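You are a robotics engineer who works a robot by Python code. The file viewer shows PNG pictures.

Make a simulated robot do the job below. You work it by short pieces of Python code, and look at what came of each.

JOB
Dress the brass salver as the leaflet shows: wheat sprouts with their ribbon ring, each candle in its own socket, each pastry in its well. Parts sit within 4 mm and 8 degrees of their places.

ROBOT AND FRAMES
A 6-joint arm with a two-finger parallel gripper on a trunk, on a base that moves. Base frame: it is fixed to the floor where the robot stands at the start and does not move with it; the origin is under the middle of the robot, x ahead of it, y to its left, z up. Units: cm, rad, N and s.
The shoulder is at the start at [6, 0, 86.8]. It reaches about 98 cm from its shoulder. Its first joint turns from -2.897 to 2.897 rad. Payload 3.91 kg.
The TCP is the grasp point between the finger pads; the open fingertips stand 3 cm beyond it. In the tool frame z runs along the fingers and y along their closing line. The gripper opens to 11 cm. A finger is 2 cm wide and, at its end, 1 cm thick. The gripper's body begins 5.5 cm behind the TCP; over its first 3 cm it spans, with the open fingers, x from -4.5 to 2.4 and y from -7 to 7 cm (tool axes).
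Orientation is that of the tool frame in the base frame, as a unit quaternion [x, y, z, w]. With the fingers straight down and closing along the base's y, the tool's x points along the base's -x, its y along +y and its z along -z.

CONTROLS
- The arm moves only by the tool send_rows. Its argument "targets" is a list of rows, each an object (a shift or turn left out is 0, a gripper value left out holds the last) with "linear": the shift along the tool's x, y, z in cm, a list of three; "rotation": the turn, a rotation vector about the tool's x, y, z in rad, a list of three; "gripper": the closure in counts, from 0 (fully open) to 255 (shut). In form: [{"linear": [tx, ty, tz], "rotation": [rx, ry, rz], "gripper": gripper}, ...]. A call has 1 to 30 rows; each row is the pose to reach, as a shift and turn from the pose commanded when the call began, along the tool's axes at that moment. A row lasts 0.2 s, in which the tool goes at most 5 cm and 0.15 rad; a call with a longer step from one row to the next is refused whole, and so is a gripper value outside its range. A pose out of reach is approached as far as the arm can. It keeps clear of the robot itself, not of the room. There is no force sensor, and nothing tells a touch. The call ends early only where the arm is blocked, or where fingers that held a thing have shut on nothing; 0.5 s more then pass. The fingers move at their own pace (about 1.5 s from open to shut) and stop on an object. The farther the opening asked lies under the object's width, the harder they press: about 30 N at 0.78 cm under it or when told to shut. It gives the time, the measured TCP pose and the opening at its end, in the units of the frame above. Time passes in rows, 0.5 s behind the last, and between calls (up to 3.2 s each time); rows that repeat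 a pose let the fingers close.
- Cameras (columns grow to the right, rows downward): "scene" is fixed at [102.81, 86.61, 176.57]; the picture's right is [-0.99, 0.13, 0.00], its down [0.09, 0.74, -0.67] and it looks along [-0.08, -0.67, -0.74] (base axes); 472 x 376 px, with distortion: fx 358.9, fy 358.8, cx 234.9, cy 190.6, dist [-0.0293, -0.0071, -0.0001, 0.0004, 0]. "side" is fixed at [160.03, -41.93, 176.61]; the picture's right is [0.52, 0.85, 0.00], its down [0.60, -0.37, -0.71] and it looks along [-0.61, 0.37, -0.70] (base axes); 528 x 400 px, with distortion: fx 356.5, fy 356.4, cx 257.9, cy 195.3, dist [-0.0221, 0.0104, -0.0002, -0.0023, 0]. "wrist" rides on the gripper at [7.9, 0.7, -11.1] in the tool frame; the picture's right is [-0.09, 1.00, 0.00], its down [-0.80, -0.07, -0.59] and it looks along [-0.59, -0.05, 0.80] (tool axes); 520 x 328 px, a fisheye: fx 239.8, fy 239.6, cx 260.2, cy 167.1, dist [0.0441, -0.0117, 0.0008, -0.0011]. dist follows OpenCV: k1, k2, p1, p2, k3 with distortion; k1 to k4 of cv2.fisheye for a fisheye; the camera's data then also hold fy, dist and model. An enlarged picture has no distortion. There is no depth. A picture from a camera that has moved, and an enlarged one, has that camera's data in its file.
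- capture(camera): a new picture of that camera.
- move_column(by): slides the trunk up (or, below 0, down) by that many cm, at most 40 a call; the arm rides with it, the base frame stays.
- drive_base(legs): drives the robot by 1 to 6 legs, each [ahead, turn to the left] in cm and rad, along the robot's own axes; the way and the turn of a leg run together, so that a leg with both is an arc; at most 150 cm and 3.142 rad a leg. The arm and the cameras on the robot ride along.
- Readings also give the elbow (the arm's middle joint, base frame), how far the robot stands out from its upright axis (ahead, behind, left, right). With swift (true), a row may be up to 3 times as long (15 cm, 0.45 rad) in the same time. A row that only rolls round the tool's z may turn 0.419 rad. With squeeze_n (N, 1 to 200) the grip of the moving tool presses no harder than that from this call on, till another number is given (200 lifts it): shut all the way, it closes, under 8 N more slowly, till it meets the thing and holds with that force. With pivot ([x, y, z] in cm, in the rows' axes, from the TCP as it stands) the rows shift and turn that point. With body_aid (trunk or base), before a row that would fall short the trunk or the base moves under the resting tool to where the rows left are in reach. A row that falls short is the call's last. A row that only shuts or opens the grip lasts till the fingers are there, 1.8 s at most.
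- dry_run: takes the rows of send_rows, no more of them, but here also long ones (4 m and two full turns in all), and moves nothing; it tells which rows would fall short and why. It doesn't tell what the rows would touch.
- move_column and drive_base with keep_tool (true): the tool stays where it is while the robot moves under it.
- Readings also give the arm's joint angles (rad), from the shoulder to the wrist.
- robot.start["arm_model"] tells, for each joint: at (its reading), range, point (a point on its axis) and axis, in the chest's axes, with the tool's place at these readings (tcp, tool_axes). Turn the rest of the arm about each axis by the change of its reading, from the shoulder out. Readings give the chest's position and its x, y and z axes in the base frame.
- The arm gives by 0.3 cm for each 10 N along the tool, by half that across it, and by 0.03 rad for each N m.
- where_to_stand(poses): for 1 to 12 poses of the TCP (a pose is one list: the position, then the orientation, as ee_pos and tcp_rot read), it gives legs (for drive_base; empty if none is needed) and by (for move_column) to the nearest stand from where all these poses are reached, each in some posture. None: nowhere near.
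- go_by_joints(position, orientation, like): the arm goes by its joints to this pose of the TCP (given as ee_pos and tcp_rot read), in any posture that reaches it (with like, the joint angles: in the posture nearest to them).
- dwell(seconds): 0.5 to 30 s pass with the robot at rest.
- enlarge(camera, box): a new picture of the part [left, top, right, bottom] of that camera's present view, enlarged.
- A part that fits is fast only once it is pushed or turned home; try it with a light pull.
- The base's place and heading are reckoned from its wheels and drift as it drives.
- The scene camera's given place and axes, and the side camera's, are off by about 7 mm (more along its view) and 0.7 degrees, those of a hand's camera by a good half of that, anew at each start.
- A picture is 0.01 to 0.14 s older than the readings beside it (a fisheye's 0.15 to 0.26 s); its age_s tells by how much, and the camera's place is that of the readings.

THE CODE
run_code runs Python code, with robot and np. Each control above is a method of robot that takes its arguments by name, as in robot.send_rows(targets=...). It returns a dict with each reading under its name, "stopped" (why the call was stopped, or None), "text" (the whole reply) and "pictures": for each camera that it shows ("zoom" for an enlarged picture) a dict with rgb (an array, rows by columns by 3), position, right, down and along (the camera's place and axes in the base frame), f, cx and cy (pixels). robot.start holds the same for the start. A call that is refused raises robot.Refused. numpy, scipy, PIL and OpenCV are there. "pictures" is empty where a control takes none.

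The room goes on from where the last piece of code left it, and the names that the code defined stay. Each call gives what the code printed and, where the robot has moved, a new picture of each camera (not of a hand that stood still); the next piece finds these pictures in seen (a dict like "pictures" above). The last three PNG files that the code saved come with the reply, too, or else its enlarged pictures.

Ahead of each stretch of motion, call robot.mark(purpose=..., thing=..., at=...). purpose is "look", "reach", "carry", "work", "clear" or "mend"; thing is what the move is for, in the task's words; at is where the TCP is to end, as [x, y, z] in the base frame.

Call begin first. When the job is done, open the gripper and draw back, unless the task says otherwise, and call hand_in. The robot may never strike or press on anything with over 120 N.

Request:
begin()

```text
The code runs in /workdir/runs/start0.
time: 0.0
ee_pos: [38.66, -6.41, 102.47]
tcp_rot: [0.0, 1.0, 0.0, 0.0]
opening: 11.0
joint angles: [0.194, -0.187, 0.0, 1.983, 0.0, 1.346, -0.194]
elbow: [2.53, 0.91, 126.82]
trunk travel left (down, up): [-29.3, 31.7]
robot x, y, heading: [0.25, -0.15, -0.003]
stands out: [43.2, 26.0, 26.3, 26.3]
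chest position: [0.01, 0.05, 87.51]
chest axes: [[1.0, 0.0, 0.0], [0.0, 1.0, 0.0], [0.0, 0.0, 1.0]]
at 0 s; pictures: scene, wrist, side
```

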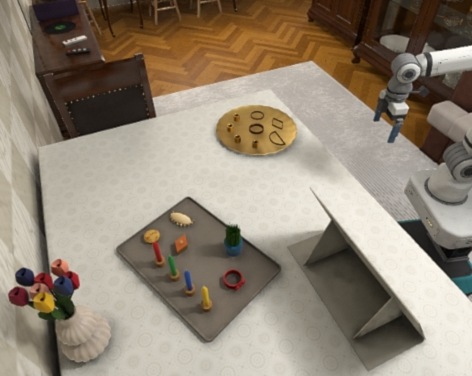

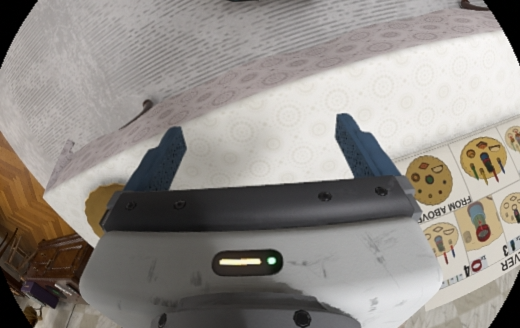

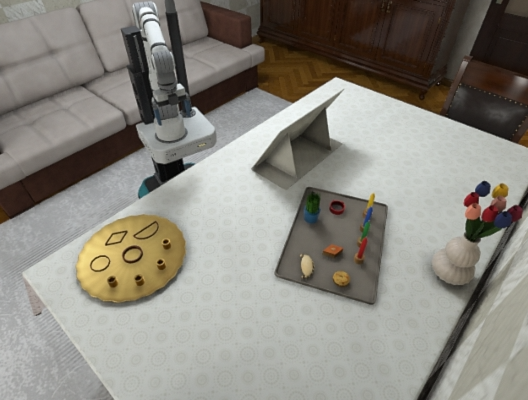

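```python
import numpy as np, cv2, json
from PIL import Image
s=robot.start
for k,v in s.items():
    if k!='pictures': print(k,v)
for c,p in s['pictures'].items():
    print(c,{k:(v if k!='rgb' else v.shape) for k,v in p.items()})
r1=robot.enlarge(camera='wrist',box=[380,110,520,310])
r2=robot.enlarge(camera='scene',box=[110,190,290,345])
r3=robot.enlarge(camera='side',box=[65,200,200,315])
print(r1['text'])
print({k:(v if k!='rgb' else v.shape) for k,v in r1['pictures']['zoom'].items()})
```

```text
stopped None
text time: 0.0
ee_pos: [38.66, -6.41, 102.47]
tcp_rot: [0.0, 1.0, 0.0, 0.0]
opening: 11.0
joint angles: [0.194, -0.187, 0.0, 1.983, 0.0, 1.346, -0.194]
elbow: [2.53, 0.91, 126.82]
trunk travel left (down, up): [-29.3, 31.7]
robot x, y, heading: [0.25, -0.15, -0.003]
stands out: [43.2, 26.0, 26.3, 26.3]
chest position: [0.01, 0.05, 87.51]
chest axes: [[1.0, 0.0, 0.0], [0.0, 1.0, 0.0], [0.0, 0.0, 1.0]]
time 0.0
ee_pos [38.66, -6.41, 102.47]
tcp_rot [0.0, 1.0, 0.0, 0.0]
opening 11.0
joint angles [0.194, -0.187, 0.0, 1.983, 0.0, 1.346, -0.194]
elbow [2.53, 0.91, 126.82]
trunk travel left (down, up) [-29.3, 31.7]
robot x, y, heading [0.25, -0.15, -0.003]
stands out [43.2, 26.0, 26.3, 26.3]
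chest position [0.01, 0.05, 87.51]
chest axes [[1.0, 0.0, 0.0], [0.0, 1.0, 0.0], [0.0, 0.0, 1.0]]
arm_model {'at': [0.19373, -0.18623, 0.0, 1.98252, 0.0, 1.3453, -0.19373], 'range': [[-2.86234, 2.86234], [-1.46608, 2.05949], [0.0, 0.0], [0.03491, 2.56563], [-2.86234, 2.86234], [-2.00713, 2.00713], [-3.00197, 3.00197]], 'point': [[6.0, 0.0, -16.78], [6.0, 0.0, -0.78], [3.82, 0.43, 11.01], [2.37, 0.71, 39.22], [14.53, -1.68, 40.26], [38.59, -6.39, 34.64], [38.59, -6.39, 27.64]], 'axis': [[0.0, 0.0, -1.0], [0.1925, 0.9813, 0.0], [0.0, 0.0, 0.0], [0.1925, 0.9813, 0.0], [0.9565, -0.1876, -0.2235], [0.1925, 0.9813, 0.0], [0.0, 0.0, -1.0]], 'slides': [False, False, False, False, False, False, False], 'tcp': [38.59, -6.39, 14.14], 'tool_axes': [[-1.0, -0.0001, 0.0], [-0.0001, 1.0, 0.0], [0.0, 0.0, -1.0]]}
scene {'position': array([102.81,  86.61, 176.57]), 'right': array([-0.9921,  0.1253,  0.    ]), 'down': array([ 0.0929,  0.7354, -0.6712]), 'along': array([-0.0841, -0.6659, -0.7413]), 'f': 358.9, 'cx': 234.9, 'cy': 190.6, 'fy': 358.8, 'dist': array([-0.0293, -0.0071, -0.0001,  0.0004,  0.    ]), 'model': 'radial', 'age_s': 0.047, 'rgb': (376, 472, 3)}
wrist {'position': array([ 30.71,  -5.71, 113.63]), 'right': array([ 8.94e-02,  9.96e-01, -4.00e-04]), 'down': array([ 0.8015, -0.0717,  0.5937]), 'along': array([ 0.5913, -0.0534, -0.8047]), 'f': 239.8, 'cx': 260.2, 'cy': 167.1, 'fy': 239.6, 'dist': array([ 0.0441, -0.0117,  0.0008, -0.0011]), 'model': 'fisheye', 'age_s': 0.197, 'rgb': (328, 520, 3)}
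side {'position': array([160.03, -41.93, 176.61]), 'right': array([0.523 , 0.8523, 0.    ]), 'down': array([ 0.5963, -0.3659, -0.7146]), 'along': array([-0.609 ,  0.3737, -0.6996]), 'f': 356.5, 'cx': 257.9, 'cy': 195.3, 'fy': 356.4, 'dist': array([-0.0221,  0.0104, -0.0002, -0.0023,  0.    ]), 'model': 'radial', 'age_s': 0.023, 'rgb': (400, 528, 3)}
0.85 times; it has an f, cx and cy of its own
{'position': array([ 30.71,  -5.71, 113.63]), 'right': array([ 8.94e-02,  9.96e-01, -4.00e-04]), 'down': array([ 0.8015, -0.0717,  0.5937]), 'along': array([ 0.5913, -0.0534, -0.8047]), 'f': 204.8, 'cx': 80.7, 'cy': 80.7, 'age_s': 0.197, 'rgb': (520, 520, 3)}
at 0 s; pictures: 002_zoom.png, 003_zoom.png, 004_zoom.png
```

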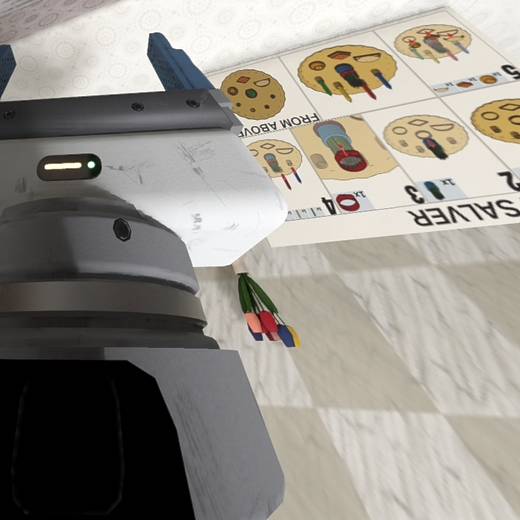

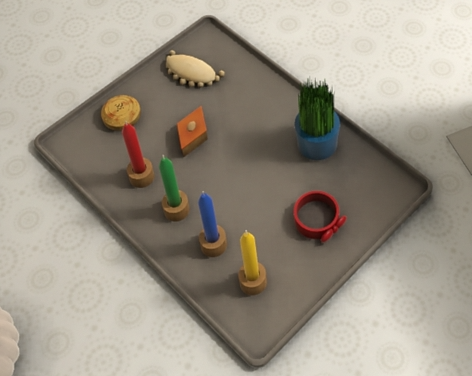

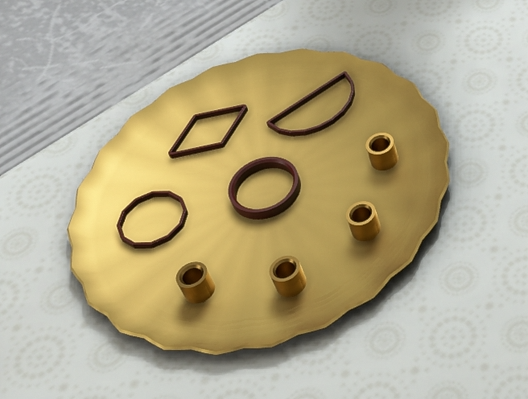

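```python
def zoom(cam,box):
    return robot.enlarge(camera=cam,box=[int(b) for b in box])['pictures']['zoom']
def save(a,name):
    Image.fromarray(np.ascontiguousarray(a)).save(name)
z1=zoom('wrist',[395,140,465,220]); save(cv2.resize(z1['rgb'][::-1,::-1],None,fx=2,fy=2,interpolation=cv2.INTER_CUBIC),'a.png')
z2=zoom('wrist',[450,115,520,195]); save(cv2.resize(z2['rgb'][::-1,::-1],None,fx=2,fy=2,interpolation=cv2.INTER_CUBIC),'b.png')
z3=zoom('wrist',[420,185,520,290]); save(cv2.resize(z3['rgb'][::-1,::-1],None,fx=2,fy=2,interpolation=cv2.INTER_CUBIC),'c.png')
```

```text
at 0 s; pictures: a.png, b.png, c.png
```

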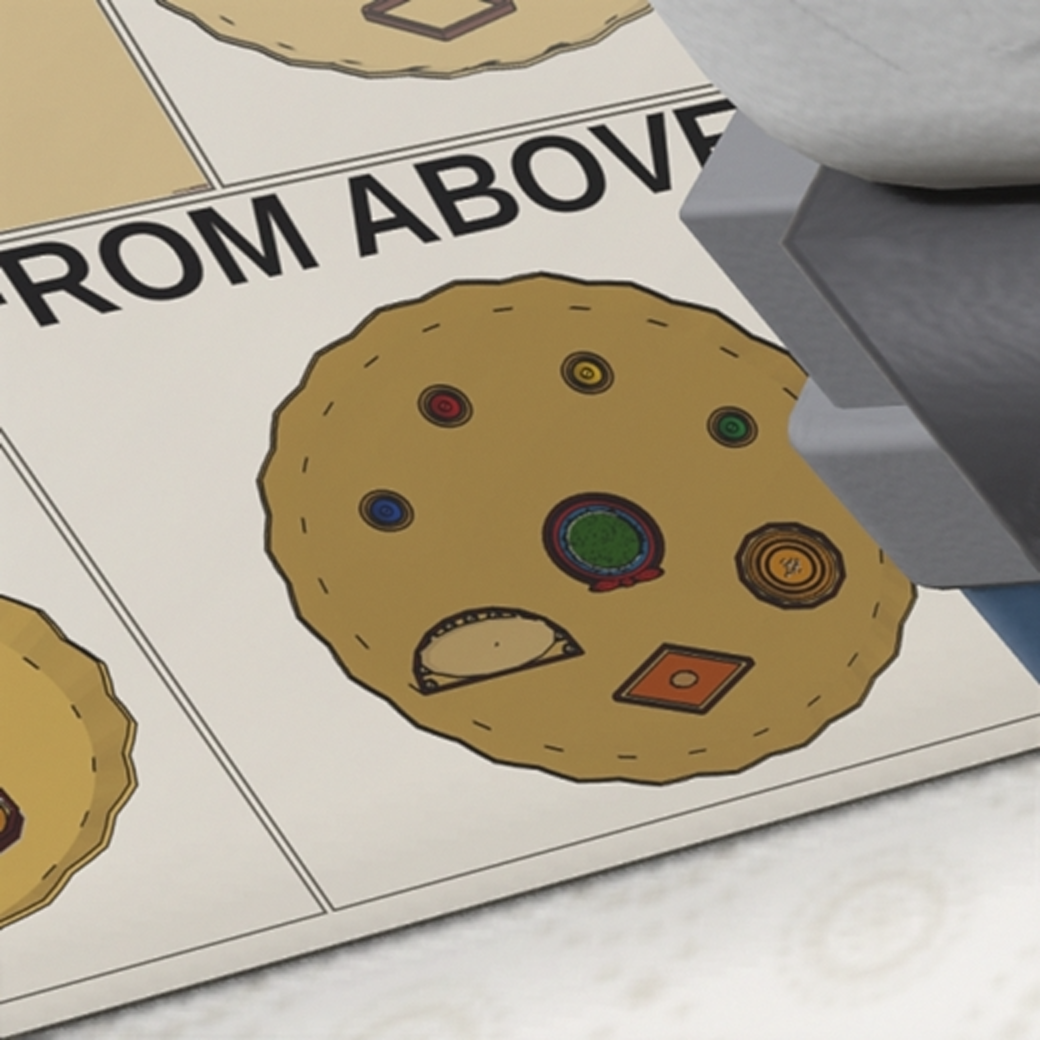

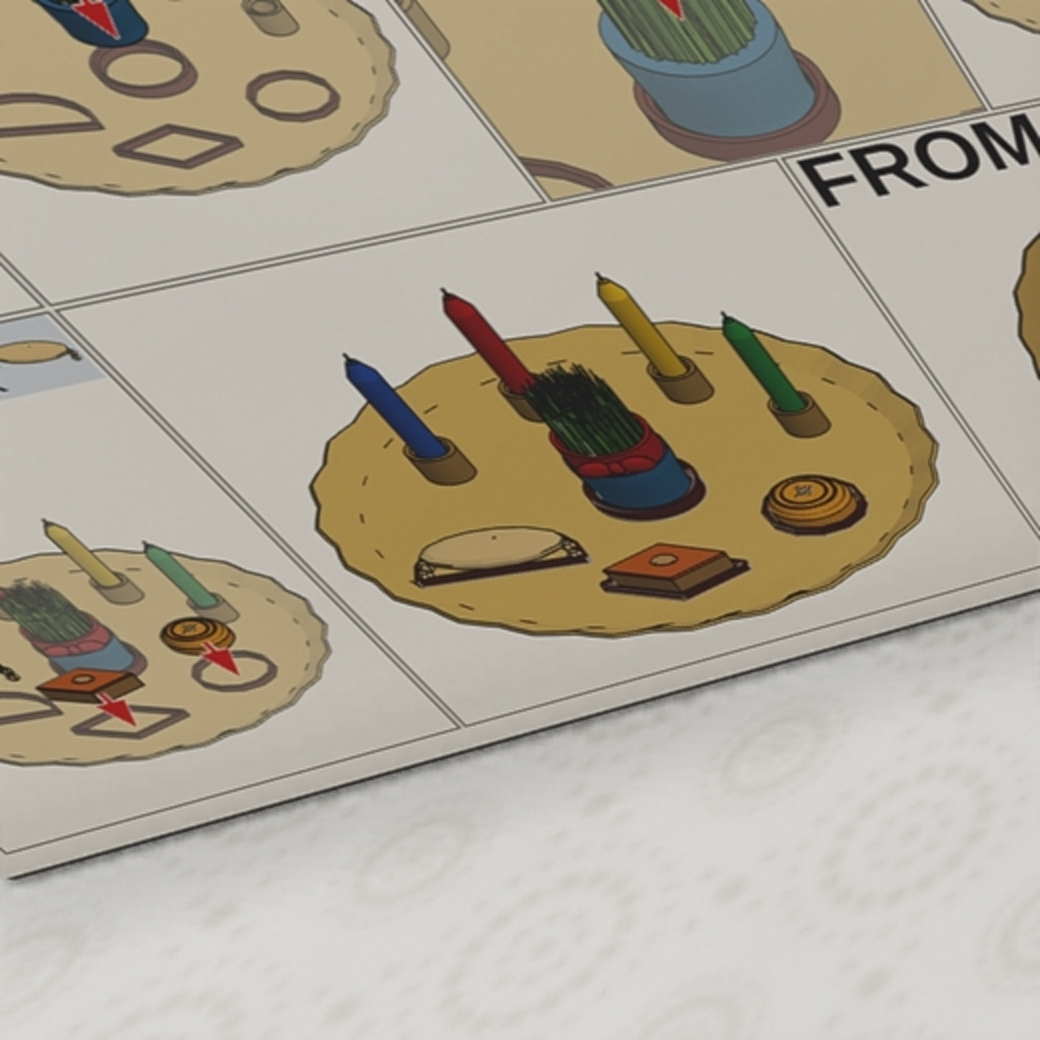

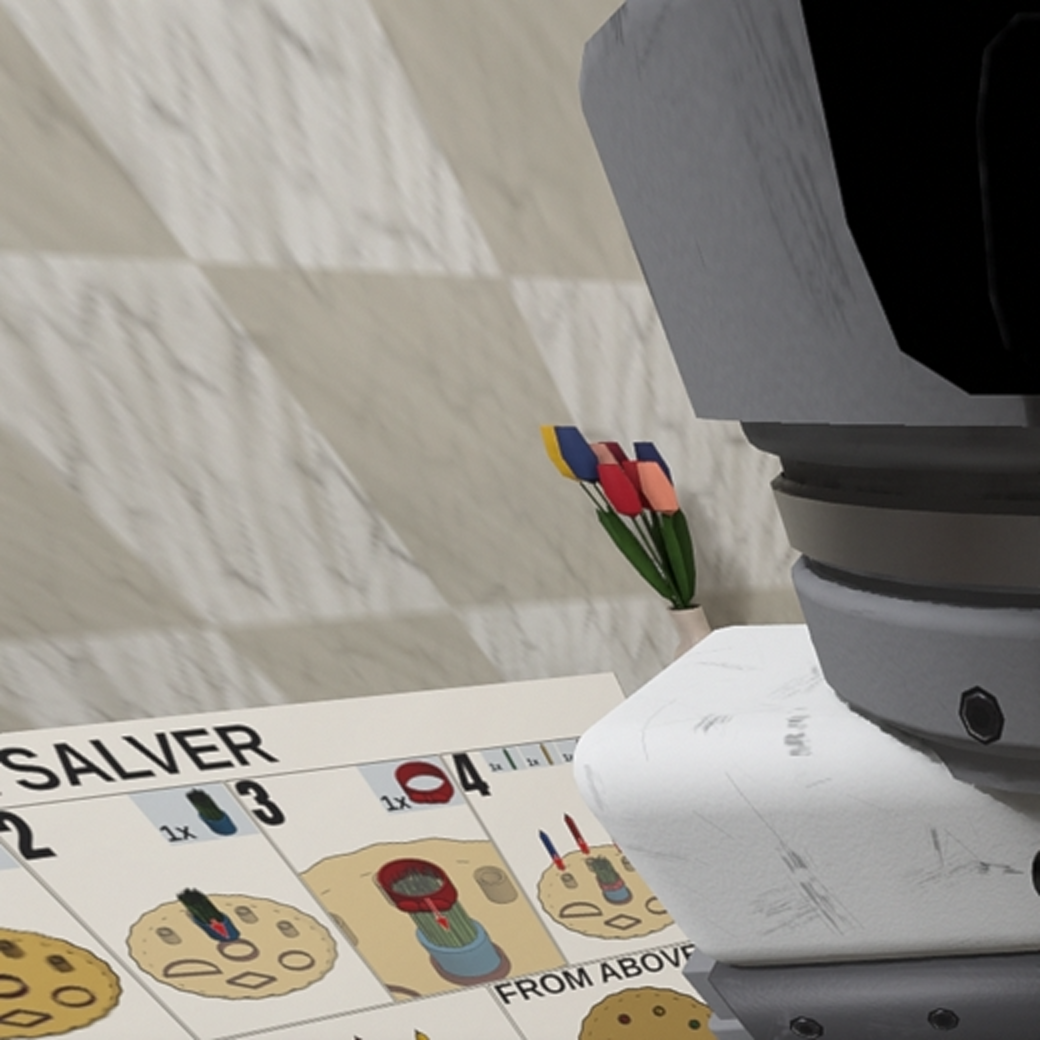

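```python
z4=zoom('wrist',[480,105,520,165]); save(cv2.resize(z4['rgb'][::-1,::-1],None,fx=2,fy=2,interpolation=cv2.INTER_CUBIC),'a.png')
z5=zoom('wrist',[455,190,520,280]); save(cv2.resize(z5['rgb'][::-1,::-1],None,fx=2,fy=2,interpolation=cv2.INTER_CUBIC),'b.png')
z6=zoom('wrist',[400,60,520,328]); save(cv2.resize(z6['rgb'][::-1,::-1],None,fx=2,fy=2,interpolation=cv2.INTER_CUBIC),'c.png')
for z in (z1,z2,z3,z4,z5,z6): print({k:(v if k!='rgb' else v.shape) for k,v in z.items()})
```

```text
{'position': array([ 30.71,  -5.71, 113.63]), 'right': array([ 8.94e-02,  9.96e-01, -4.00e-04]), 'down': array([ 0.8015, -0.0717,  0.5937]), 'along': array([ 0.5913, -0.0534, -0.8047]), 'f': 1034.8, 'cx': -643.1, 'cy': 185.3, 'age_s': 0.197, 'rgb': (520, 520, 3)}
{'position': array([ 30.71,  -5.71, 113.63]), 'right': array([ 8.94e-02,  9.96e-01, -4.00e-04]), 'down': array([ 0.8015, -0.0717,  0.5937]), 'along': array([ 0.5913, -0.0534, -0.8047]), 'f': 645.8, 'cx': -632.5, 'cy': 314.6, 'age_s': 0.197, 'rgb': (520, 520, 3)}
{'position': array([ 30.71,  -5.71, 113.63]), 'right': array([ 8.94e-02,  9.96e-01, -4.00e-04]), 'down': array([ 0.8015, -0.0717,  0.5937]), 'along': array([ 0.5913, -0.0534, -0.8047]), 'f': 252.6, 'cx': -22.0, 'cy': -22.0, 'age_s': 0.197, 'rgb': (520, 520, 3)}
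{'position': array([ 30.71,  -5.71, 113.63]), 'right': array([ 8.94e-02,  9.96e-01, -4.00e-04]), 'down': array([ 0.8015, -0.0717,  0.5937]), 'along': array([ 0.5913, -0.0534, -0.8047]), 'f': 918.6, 'cx': -1139.1, 'cy': 463.8, 'age_s': 0.197, 'rgb': (520, 520, 3)}
{'position': array([ 30.71,  -5.71, 113.63]), 'right': array([ 8.94e-02,  9.96e-01, -4.00e-04]), 'down': array([ 0.8015, -0.0717,  0.5937]), 'along': array([ 0.5913, -0.0534, -0.8047]), 'f': 256.9, 'cx': -31.1, 'cy': -31.1, 'age_s': 0.197, 'rgb': (520, 520, 3)}
{'position': array([ 30.71,  -5.71, 113.63]), 'right': array([ 8.94e-02,  9.96e-01, -4.00e-04]), 'down': array([ 0.8015, -0.0717,  0.5937]), 'along': array([ 0.5913, -0.0534, -0.8047]), 'f': 121.3, 'cx': 259.8, 'cy': 259.8, 'age_s': 0.197, 'rgb': (520, 520, 3)}
at 0 s; pictures: a.png, b.png, c.png
```

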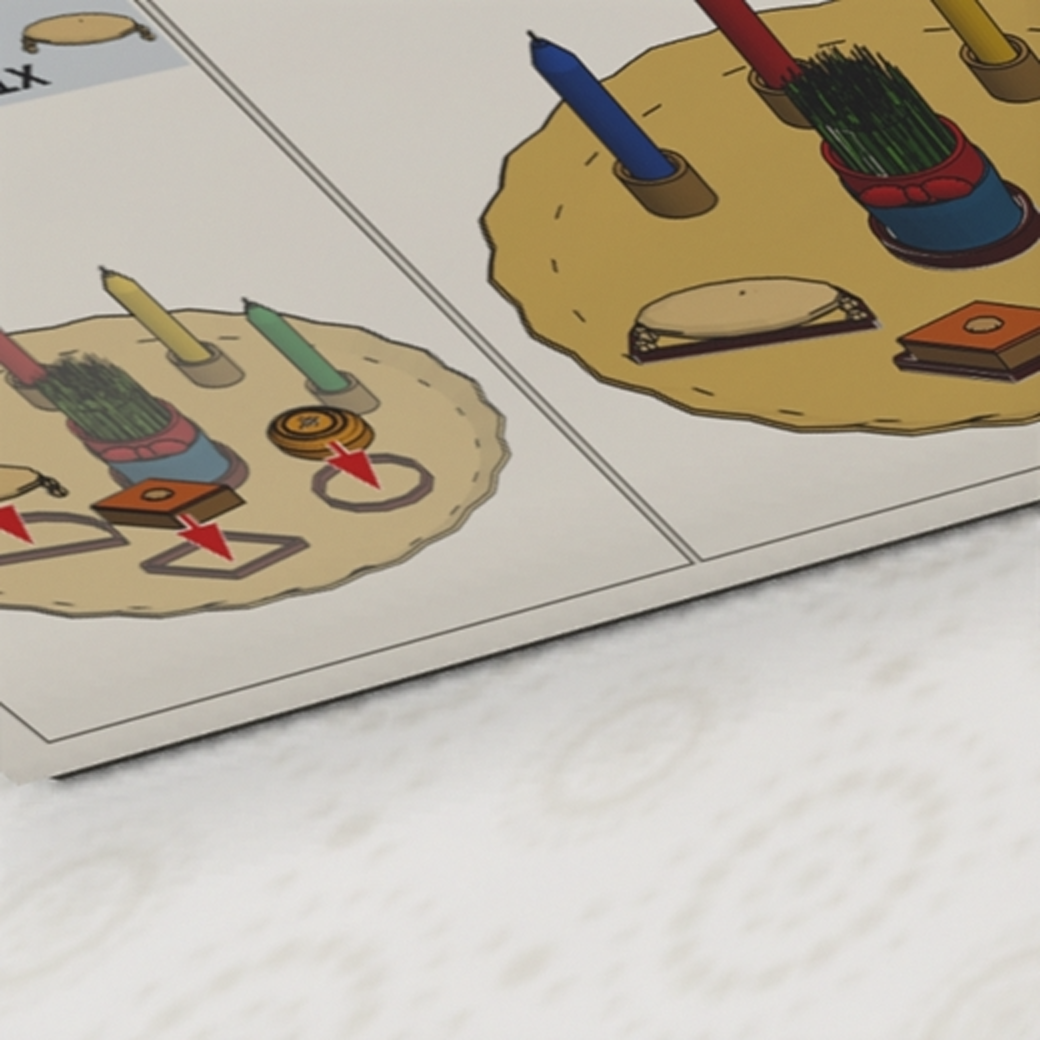

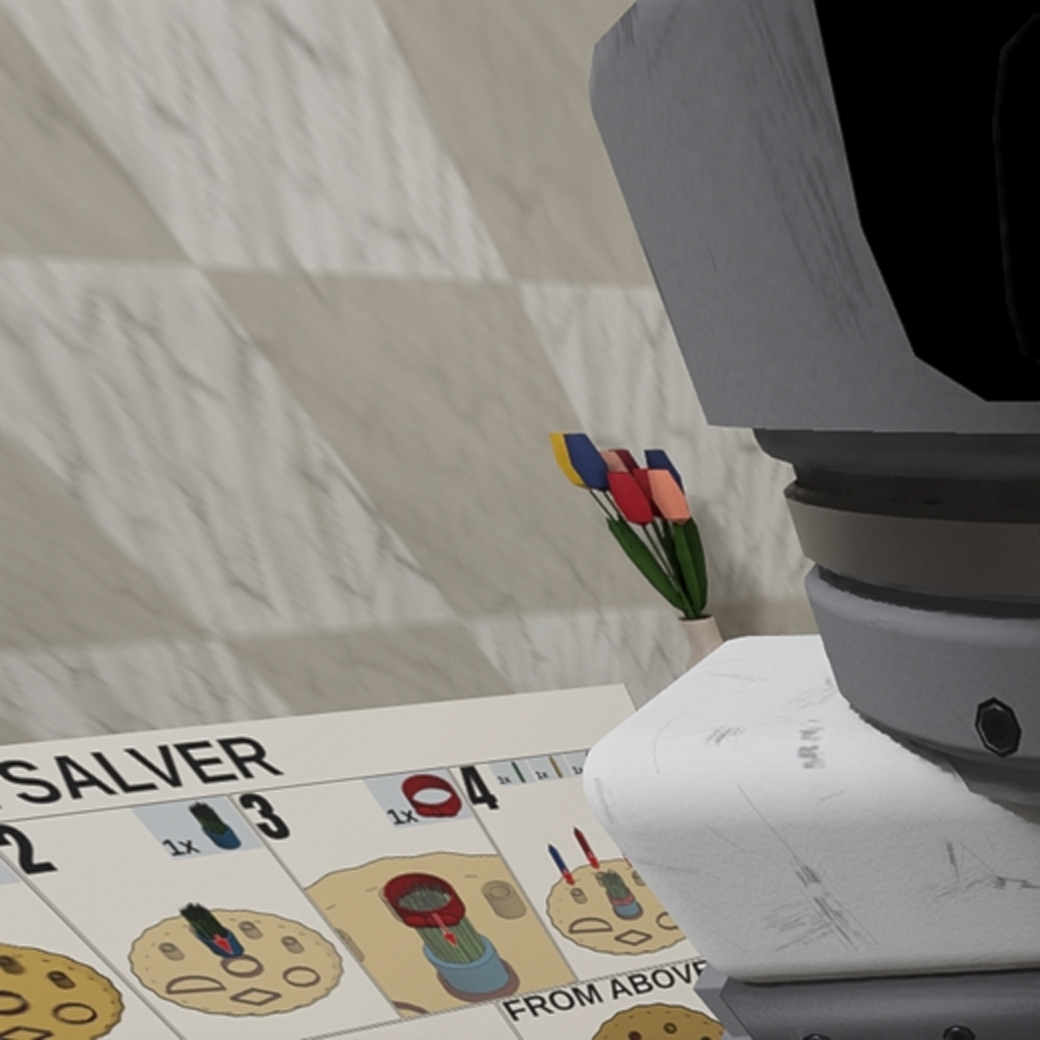

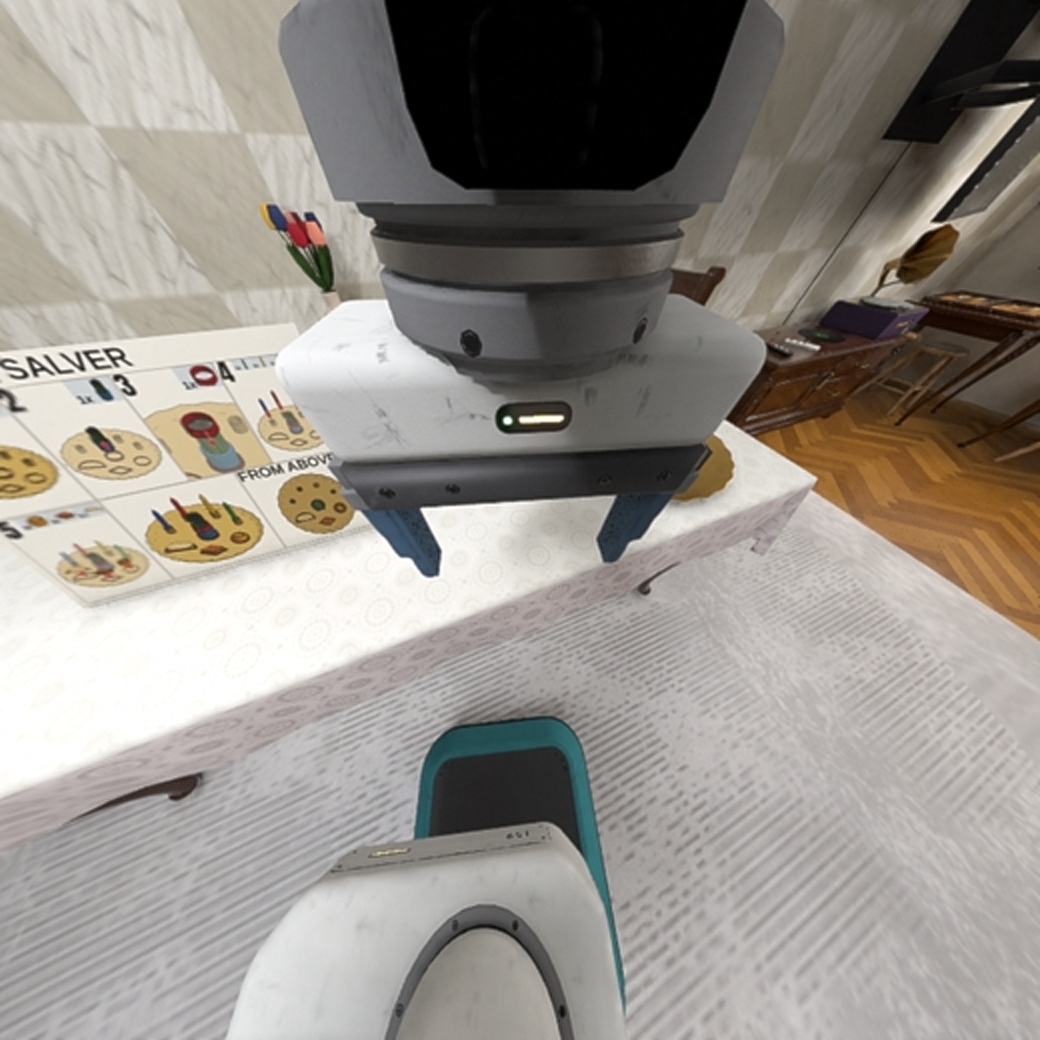

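```python
from scipy.spatial.transform import Rotation as Rot
from scipy.optimize import least_squares
def camR(p): return np.array([p['right'],p['down'],p['along']],float)  # rows
def proj(p,X):
    X=np.atleast_2d(np.array(X,float)); c=(X-np.array(p['position']))@camR(p).T
    x=c[:,0]/c[:,2]; y=c[:,1]/c[:,2]; m=p.get('model')
    if m=='fisheye':
        r=np.hypot(c[:,0],c[:,1]); th=np.arctan2(r,c[:,2]); k=p['dist']
        td=th*(1+k[0]*th**2+k[1]*th**4+k[2]*th**6+k[3]*th**8)
        x=td*c[:,0]/np.maximum(r,1e-9); y=td*c[:,1]/np.maximum(r,1e-9)
    elif m=='radial':
        k1,k2,p1,p2,k3=p['dist']; r2=x*x+y*y; a=1+k1*r2+k2*r2**2+k3*r2**3
        x,y=x*a+2*p1*x*y+p2*(r2+2*x*x), y*a+p1*(r2+2*y*y)+2*p2*x*y
    return np.stack([p['f']*x+p['cx'],p.get('fy',p['f'])*y+p['cy']],1)
def ray(p,uv):
    uv=np.atleast_2d(np.array(uv,float)); m=p.get('model')
    K=np.array([[p['f'],0,p['cx']],[0,p.get('fy',p['f']),p['cy']],[0,0,1]])
    if m=='fisheye': n=cv2.fisheye.undistortPoints(uv[:,None,:],K,np.array(p['dist'],float))[:,0]
    elif m=='radial': n=cv2.undistortPoints(uv[:,None,:],K,np.array(p['dist'],float))[:,0]
    else: n=(uv-[p['cx'],p['cy']])/p['f']
    d=np.c_[n,np.ones(len(n))]@camR(p)
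    return d/np.linalg.norm(d,axis=1)[:,None]
def onz(p,uv,z):
    d=ray(p,uv); o=np.array(p['position']); return o+d*((z-o[2])/d[:,2])[:,None]
def tri(obs):
    A=np.zeros((3,3));b=np.zeros(3)
    for p,uv in obs:
        d=ray(p,uv)[0]; M=np.eye(3)-np.outer(d,d); A+=M; b+=M@np.array(p['position'])
    X=np.linalg.solve(A,b)
    e=[np.linalg.norm(np.cross(X-np.array(p['position']),ray(p,uv)[0])) for p,uv in obs]
    return X,np.array(e)
def big(z,name,k=2,flip=False):
    a=z['rgb'] if isinstance(z,dict) else z
    if flip: a=a[::-1,::-1]
    save(cv2.resize(np.ascontiguousarray(a),None,fx=k,fy=k,interpolation=cv2.INTER_CUBIC),name)
np.set_printoptions(precision=3,suppress=True,linewidth=160)
P0=robot.start['pictures']
z7=zoom('wrist',[465,195,505,245]); big(z7,'a.png',2,True)
z8=zoom('wrist',[425,220,462,270]); big(z8,'b.png',2,True)
z9=zoom('wrist',[415,168,440,193]); big(z9,'c.png',2,True)
for n,a,b in [('salver c',(256,129),(132,254)),('ring',(233,278),(337,206)),('round',(152,236),(341,278)),('shek',(181,218),(306,266)),('tablecorner',(271,90),(22,272)),('leaf top',(310,187),(284,129))]:
    print(n,tri([(P0['scene'],a),(P0['side'],b)]))
```

```text
salver c (array([ 76.46 , -40.045,  76.619]), array([1.206, 1.206]))
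ring (array([96.11 , 33.411, 78.414]), array([0.685, 0.685]))
round (array([120.996,  14.149,  77.567]), array([0.764, 0.764]))
shek (array([111.22 ,   7.422,  77.258]), array([0.732, 0.732]))
tablecorner (array([ 62.937, -73.686,  74.67 ]), array([1.226, 1.226]))
leaf top (array([ 73.521,  22.47 , 104.183]), array([0.443, 0.443]))
at 0 s; pictures: a.png, b.png, c.png
```

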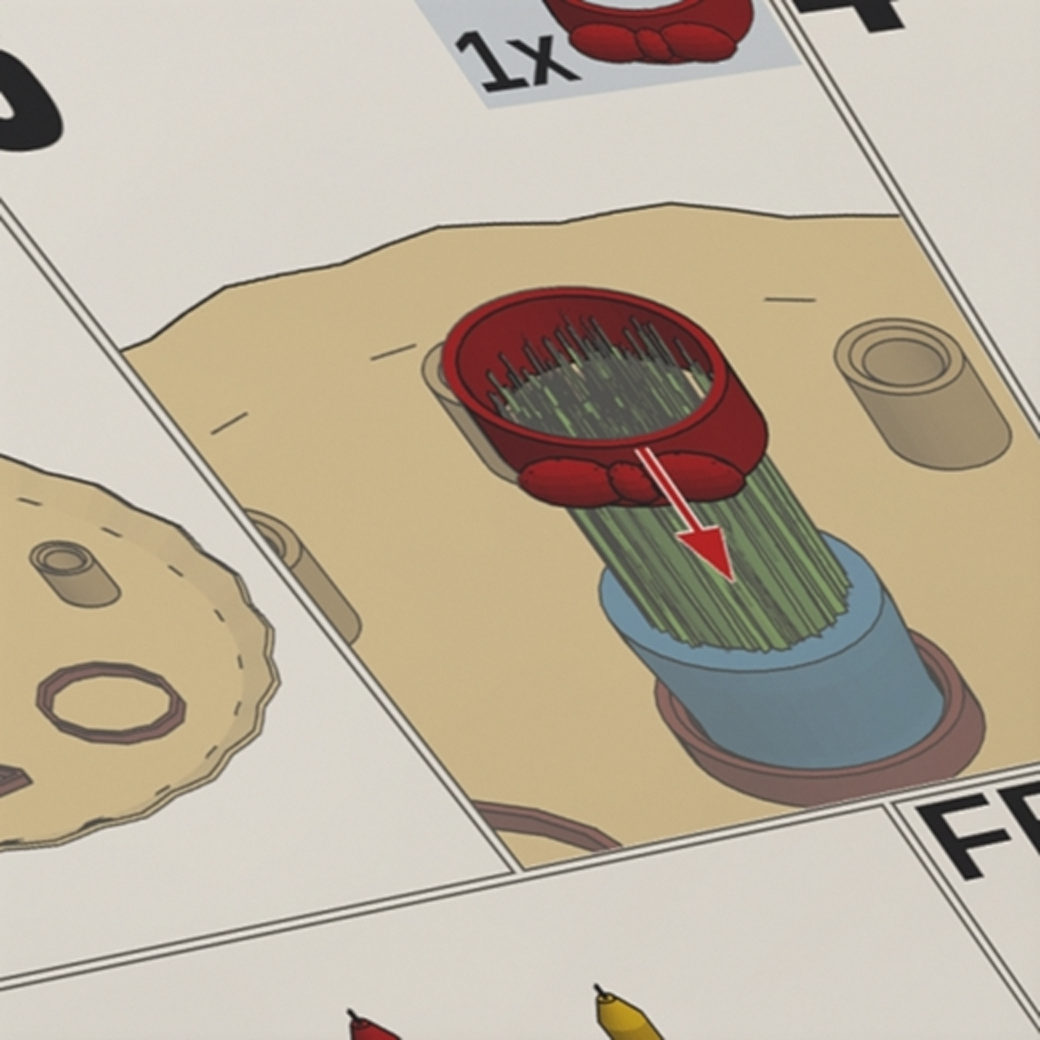

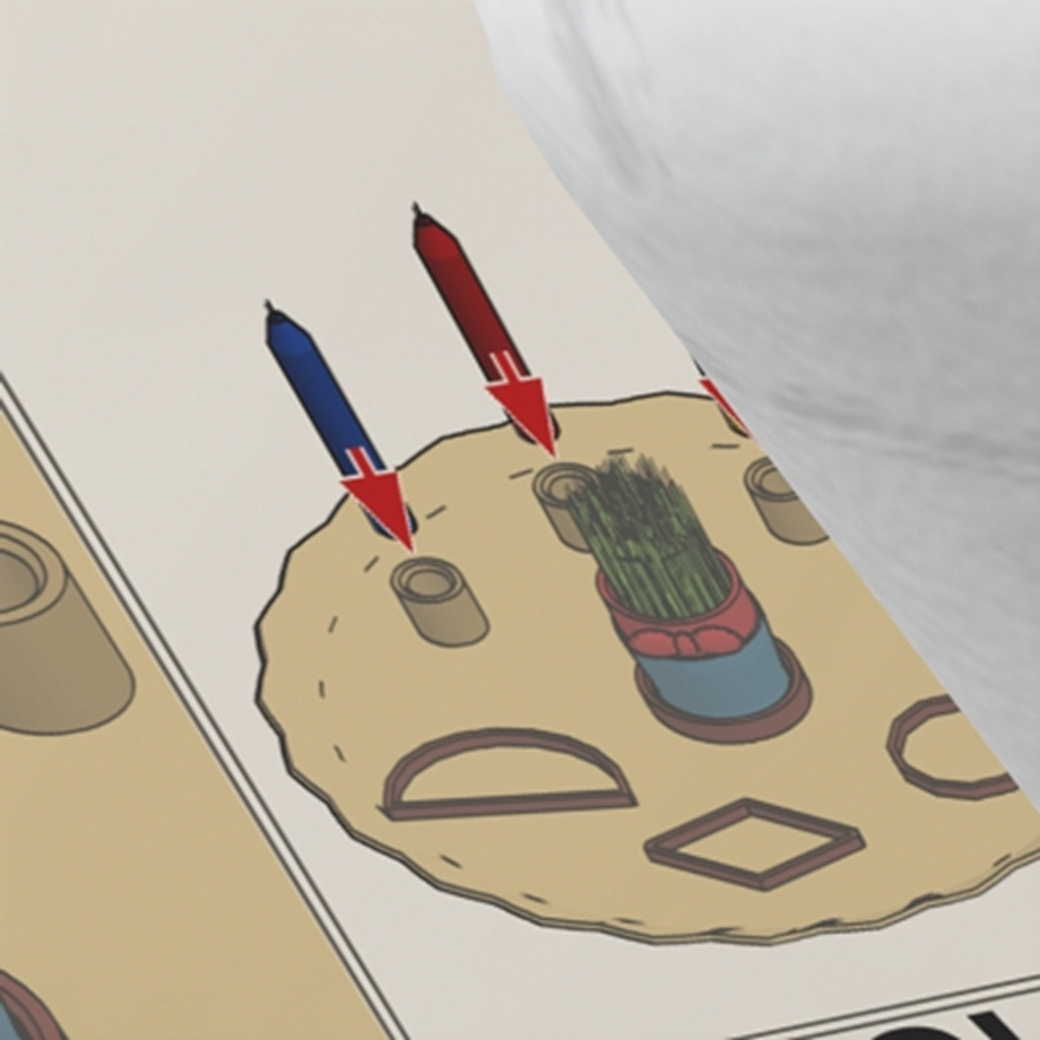

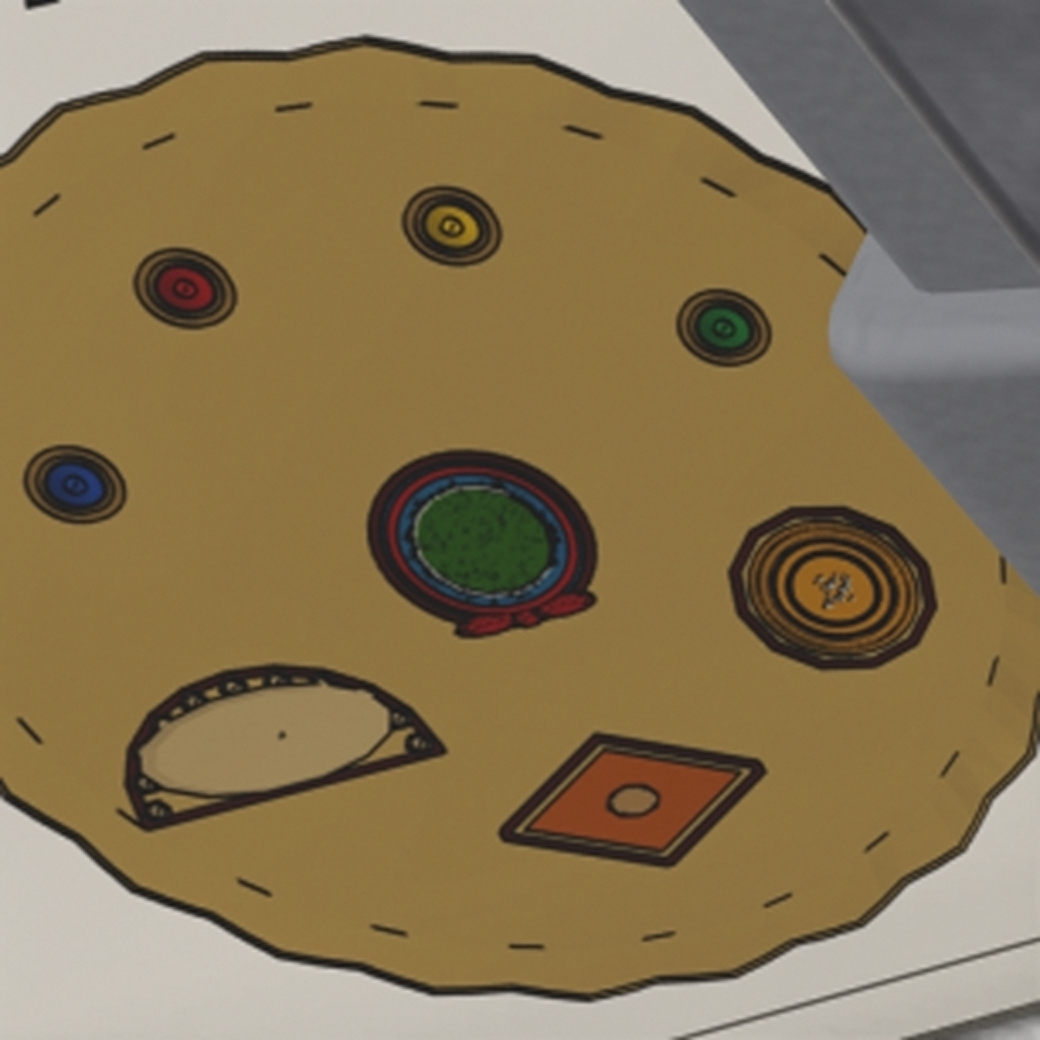

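```python
Z={}
Z['sc_sal']=zoom('scene',[212,95,302,165]); big(Z['sc_sal'],'a.png',2.5)
Z['si_sal']=zoom('side',[86,216,178,296]); big(Z['si_sal'],'b.png',2.5)
for k in Z: print({a:(v if a!='rgb' else v.shape) for a,v in Z[k].items()})
```

```text
{'position': array([102.81,  86.61, 176.57]), 'right': array([-0.992,  0.125,  0.   ]), 'down': array([ 0.093,  0.735, -0.671]), 'along': array([-0.084, -0.666, -0.741]), 'f': 1877.3, 'cx': 119.9, 'cy': 505.8, 'age_s': 0.047, 'rgb': (376, 472, 3)}
{'position': array([160.03, -41.93, 176.61]), 'right': array([0.523, 0.852, 0.   ]), 'down': array([ 0.596, -0.366, -0.715]), 'along': array([-0.609,  0.374, -0.7  ]), 'f': 1768.4, 'cx': 889.5, 'cy': -102.6, 'age_s': 0.023, 'rgb': (399, 528, 3)}
at 0 s; pictures: a.png, b.png
```

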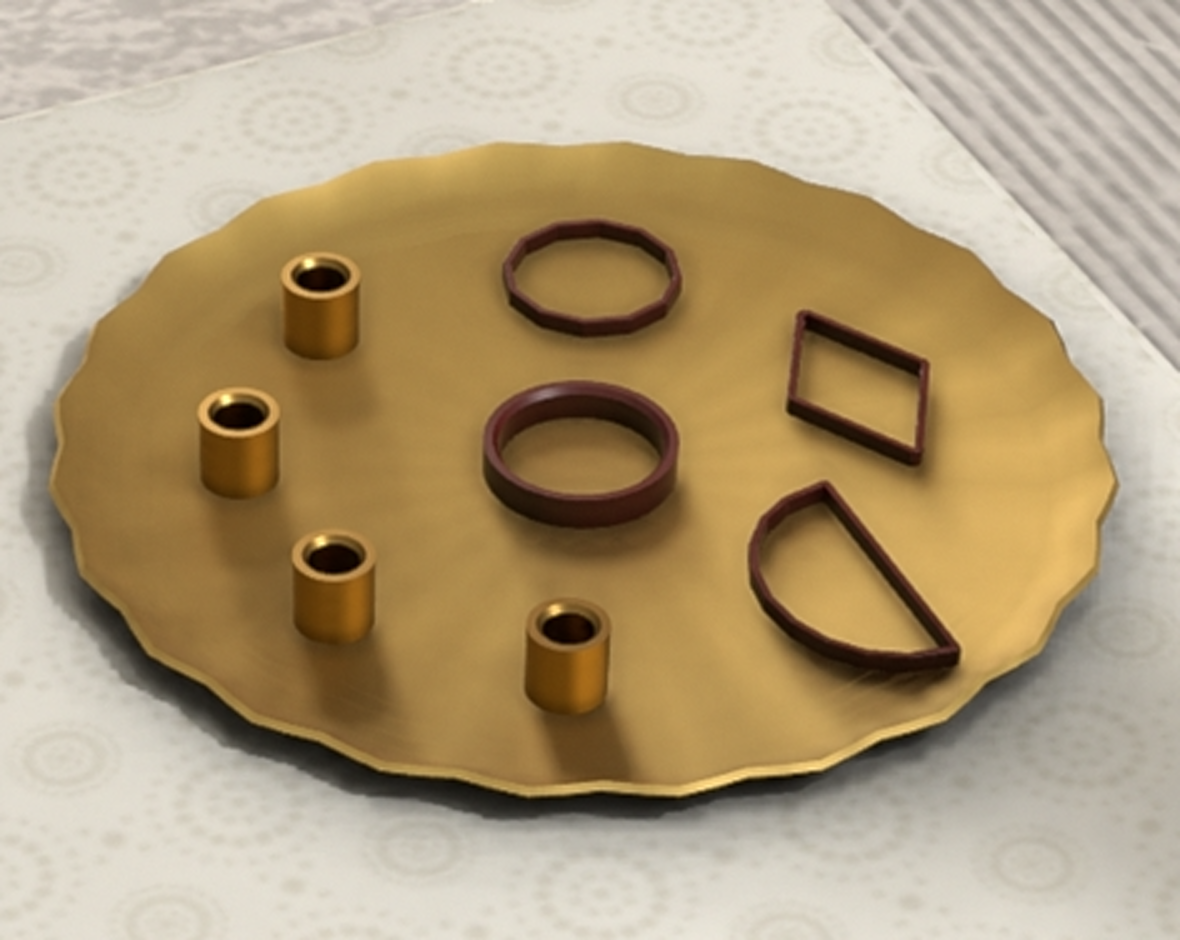

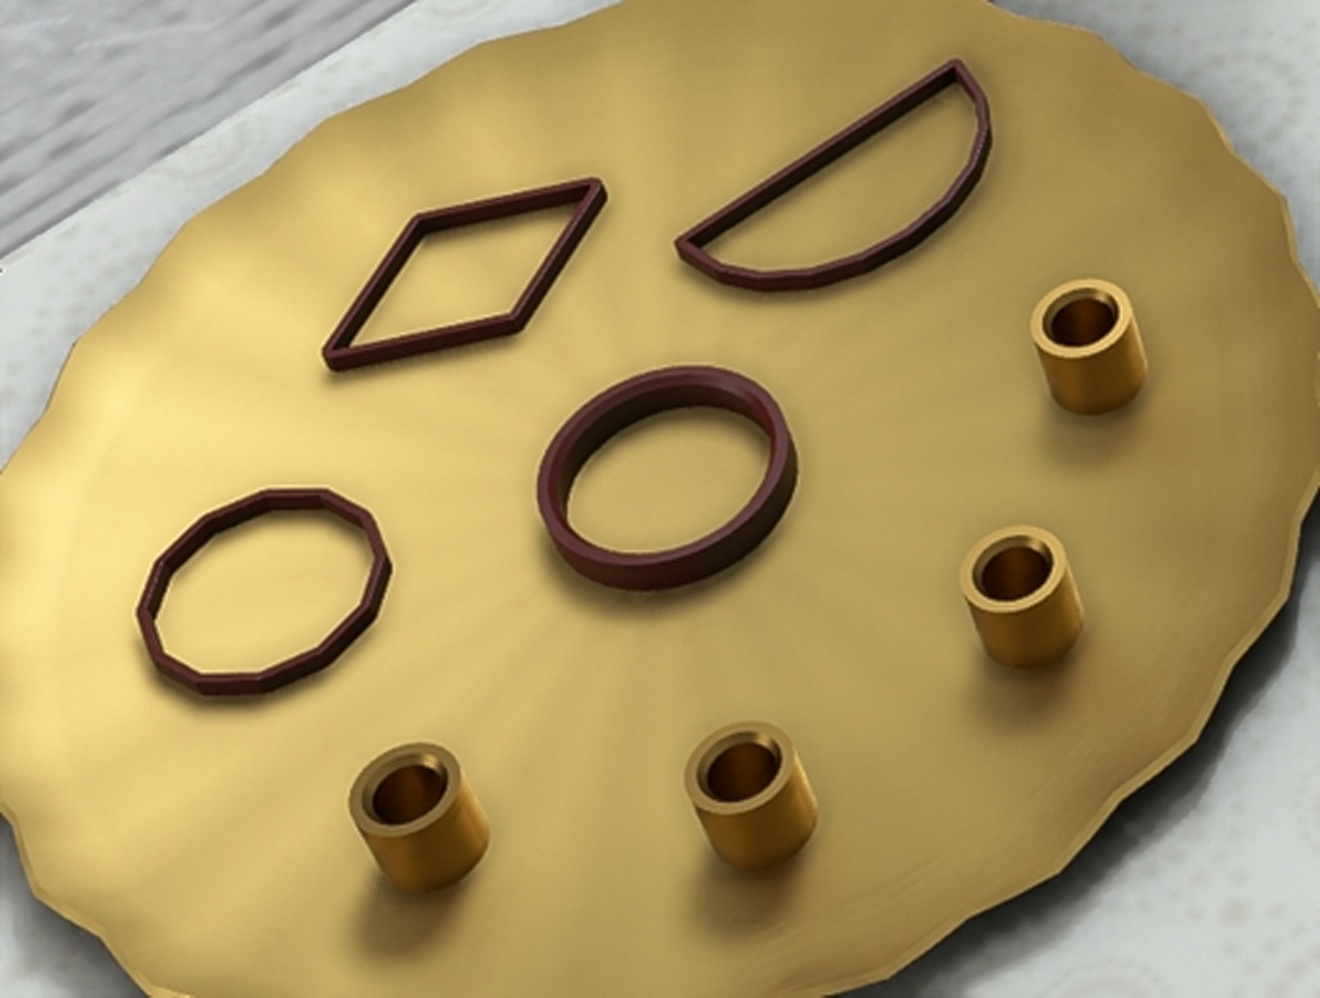

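```python
Z['sc_t1']=zoom('scene',[132,203,210,266]); big(Z['sc_t1'],'a.png',2.5)
Z['sc_t2']=zoom('scene',[190,220,280,295]); big(Z['sc_t2'],'b.png',2.5)
Z['sc_t3']=zoom('scene',[136,238,230,314]); big(Z['sc_t3'],'c.png',2.5)
```

```text
at 0 s; pictures: a.png, b.png, c.png
```

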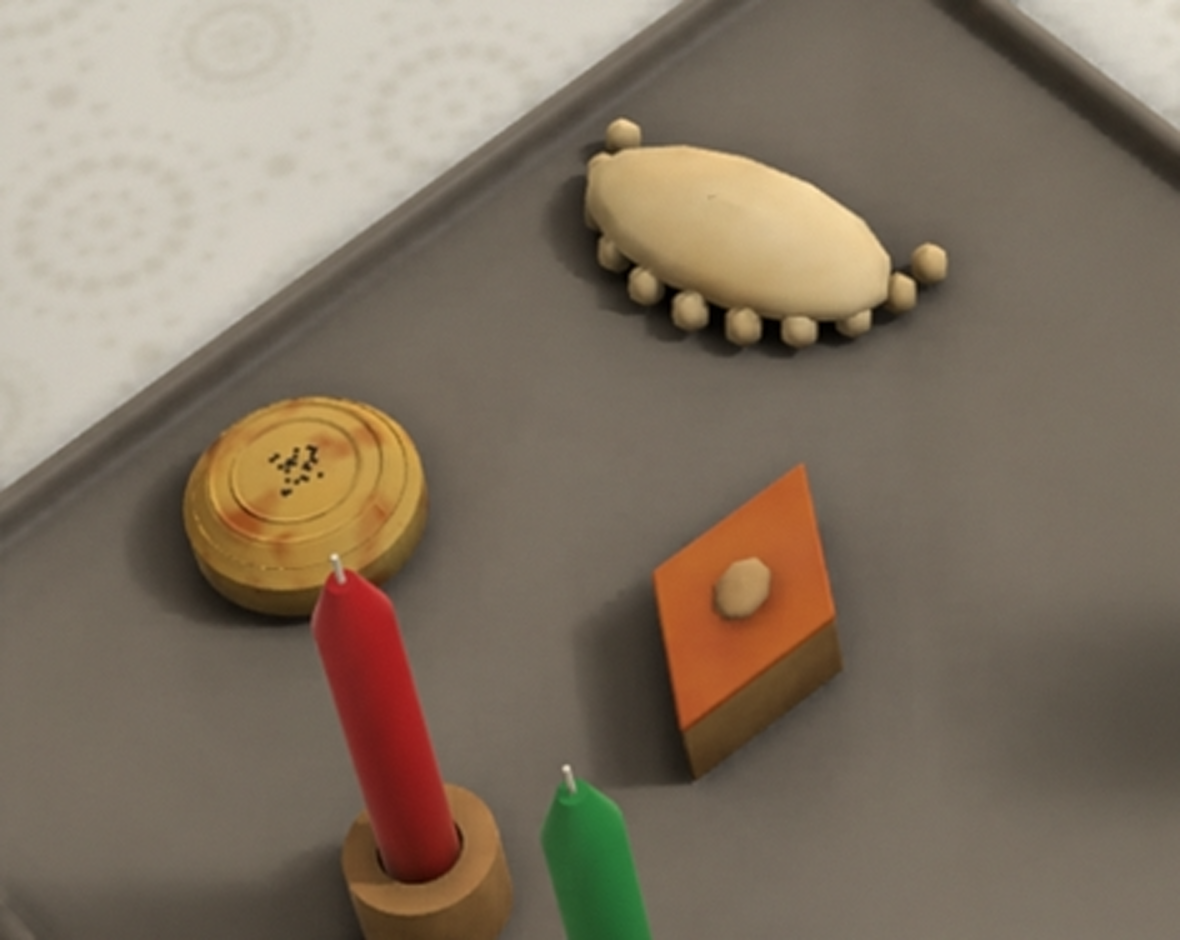

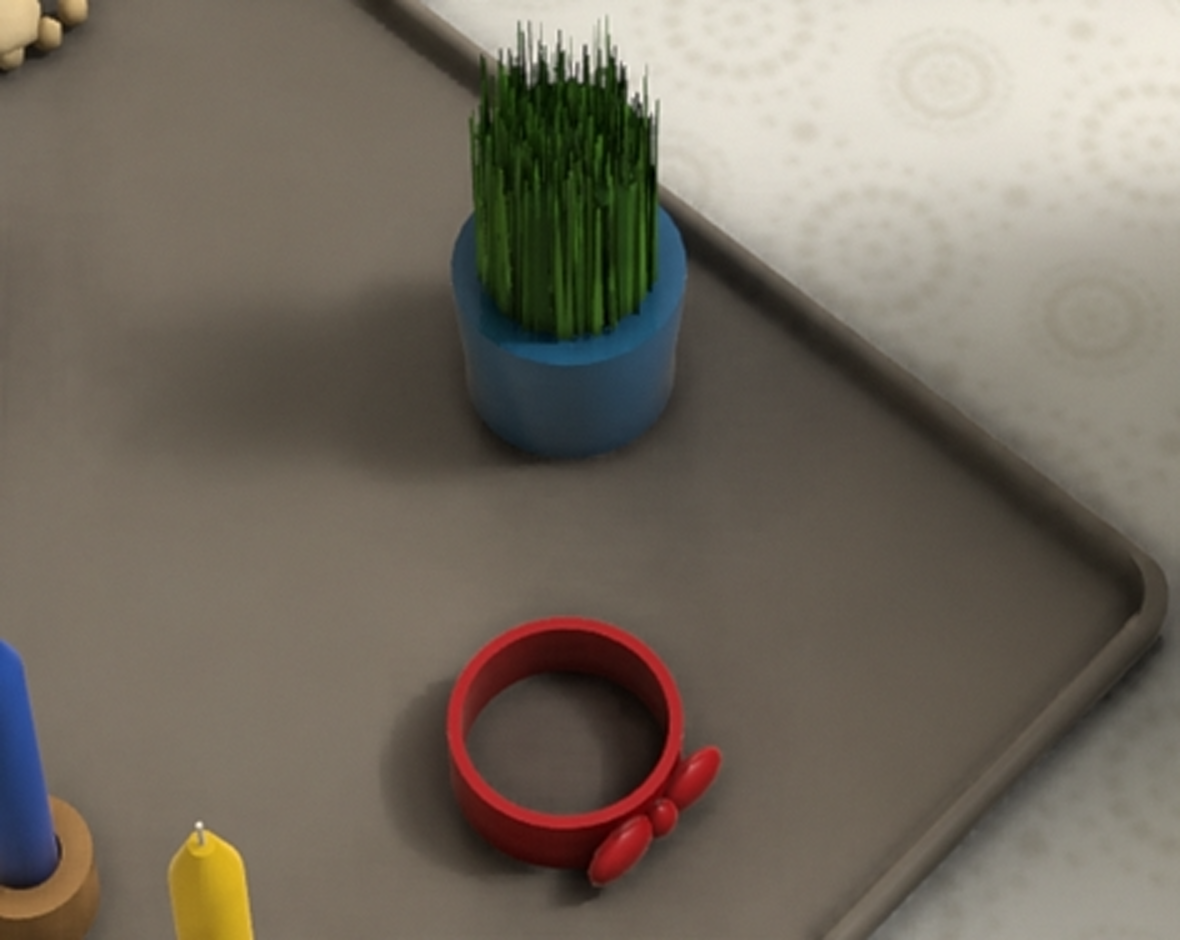

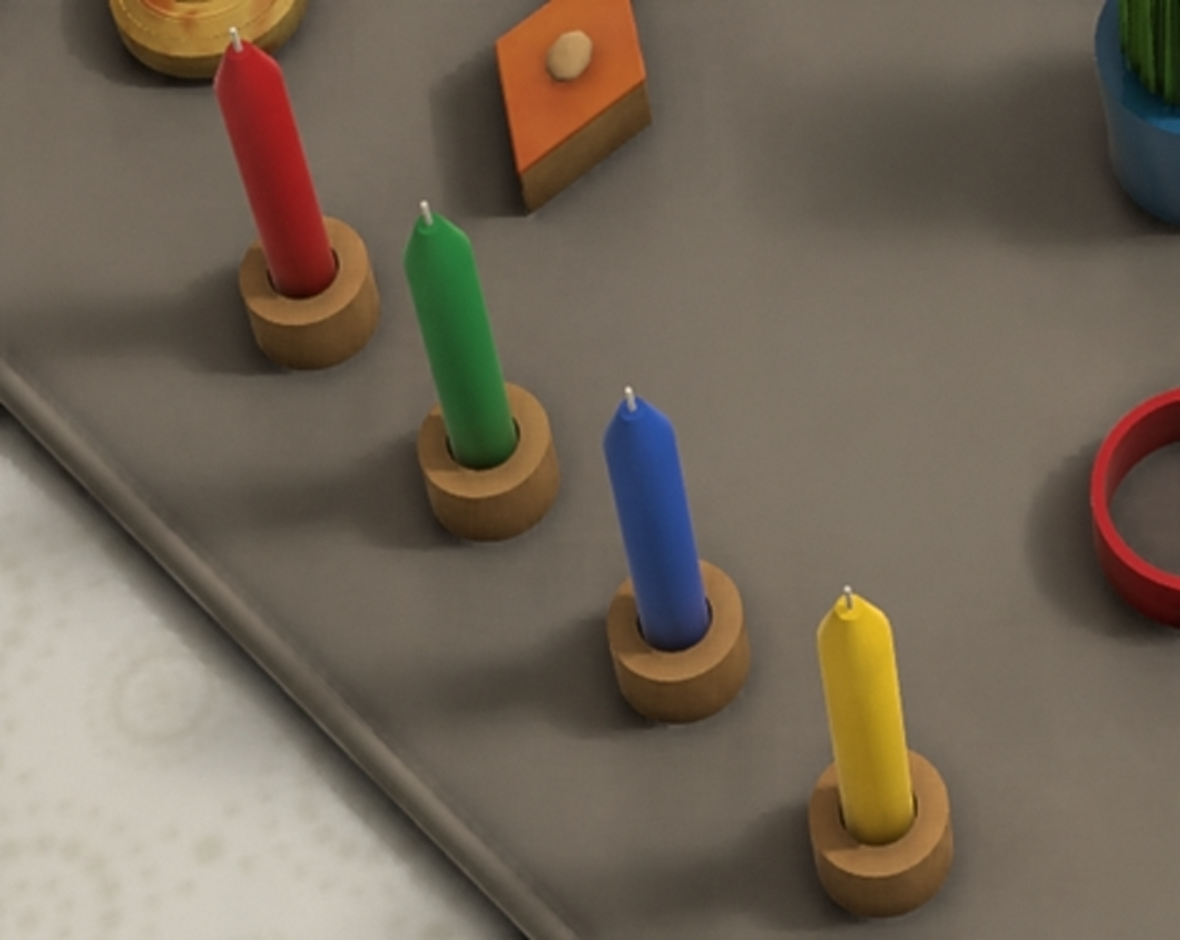

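```python
Z['si_t1']=zoom('side',[288,228,378,296]); big(Z['si_t1'],'a.png',2.5)
Z['si_t2']=zoom('side',[296,184,386,252]); big(Z['si_t2'],'b.png',2.5)
```

```text
at 0 s; pictures: a.png, b.png
```

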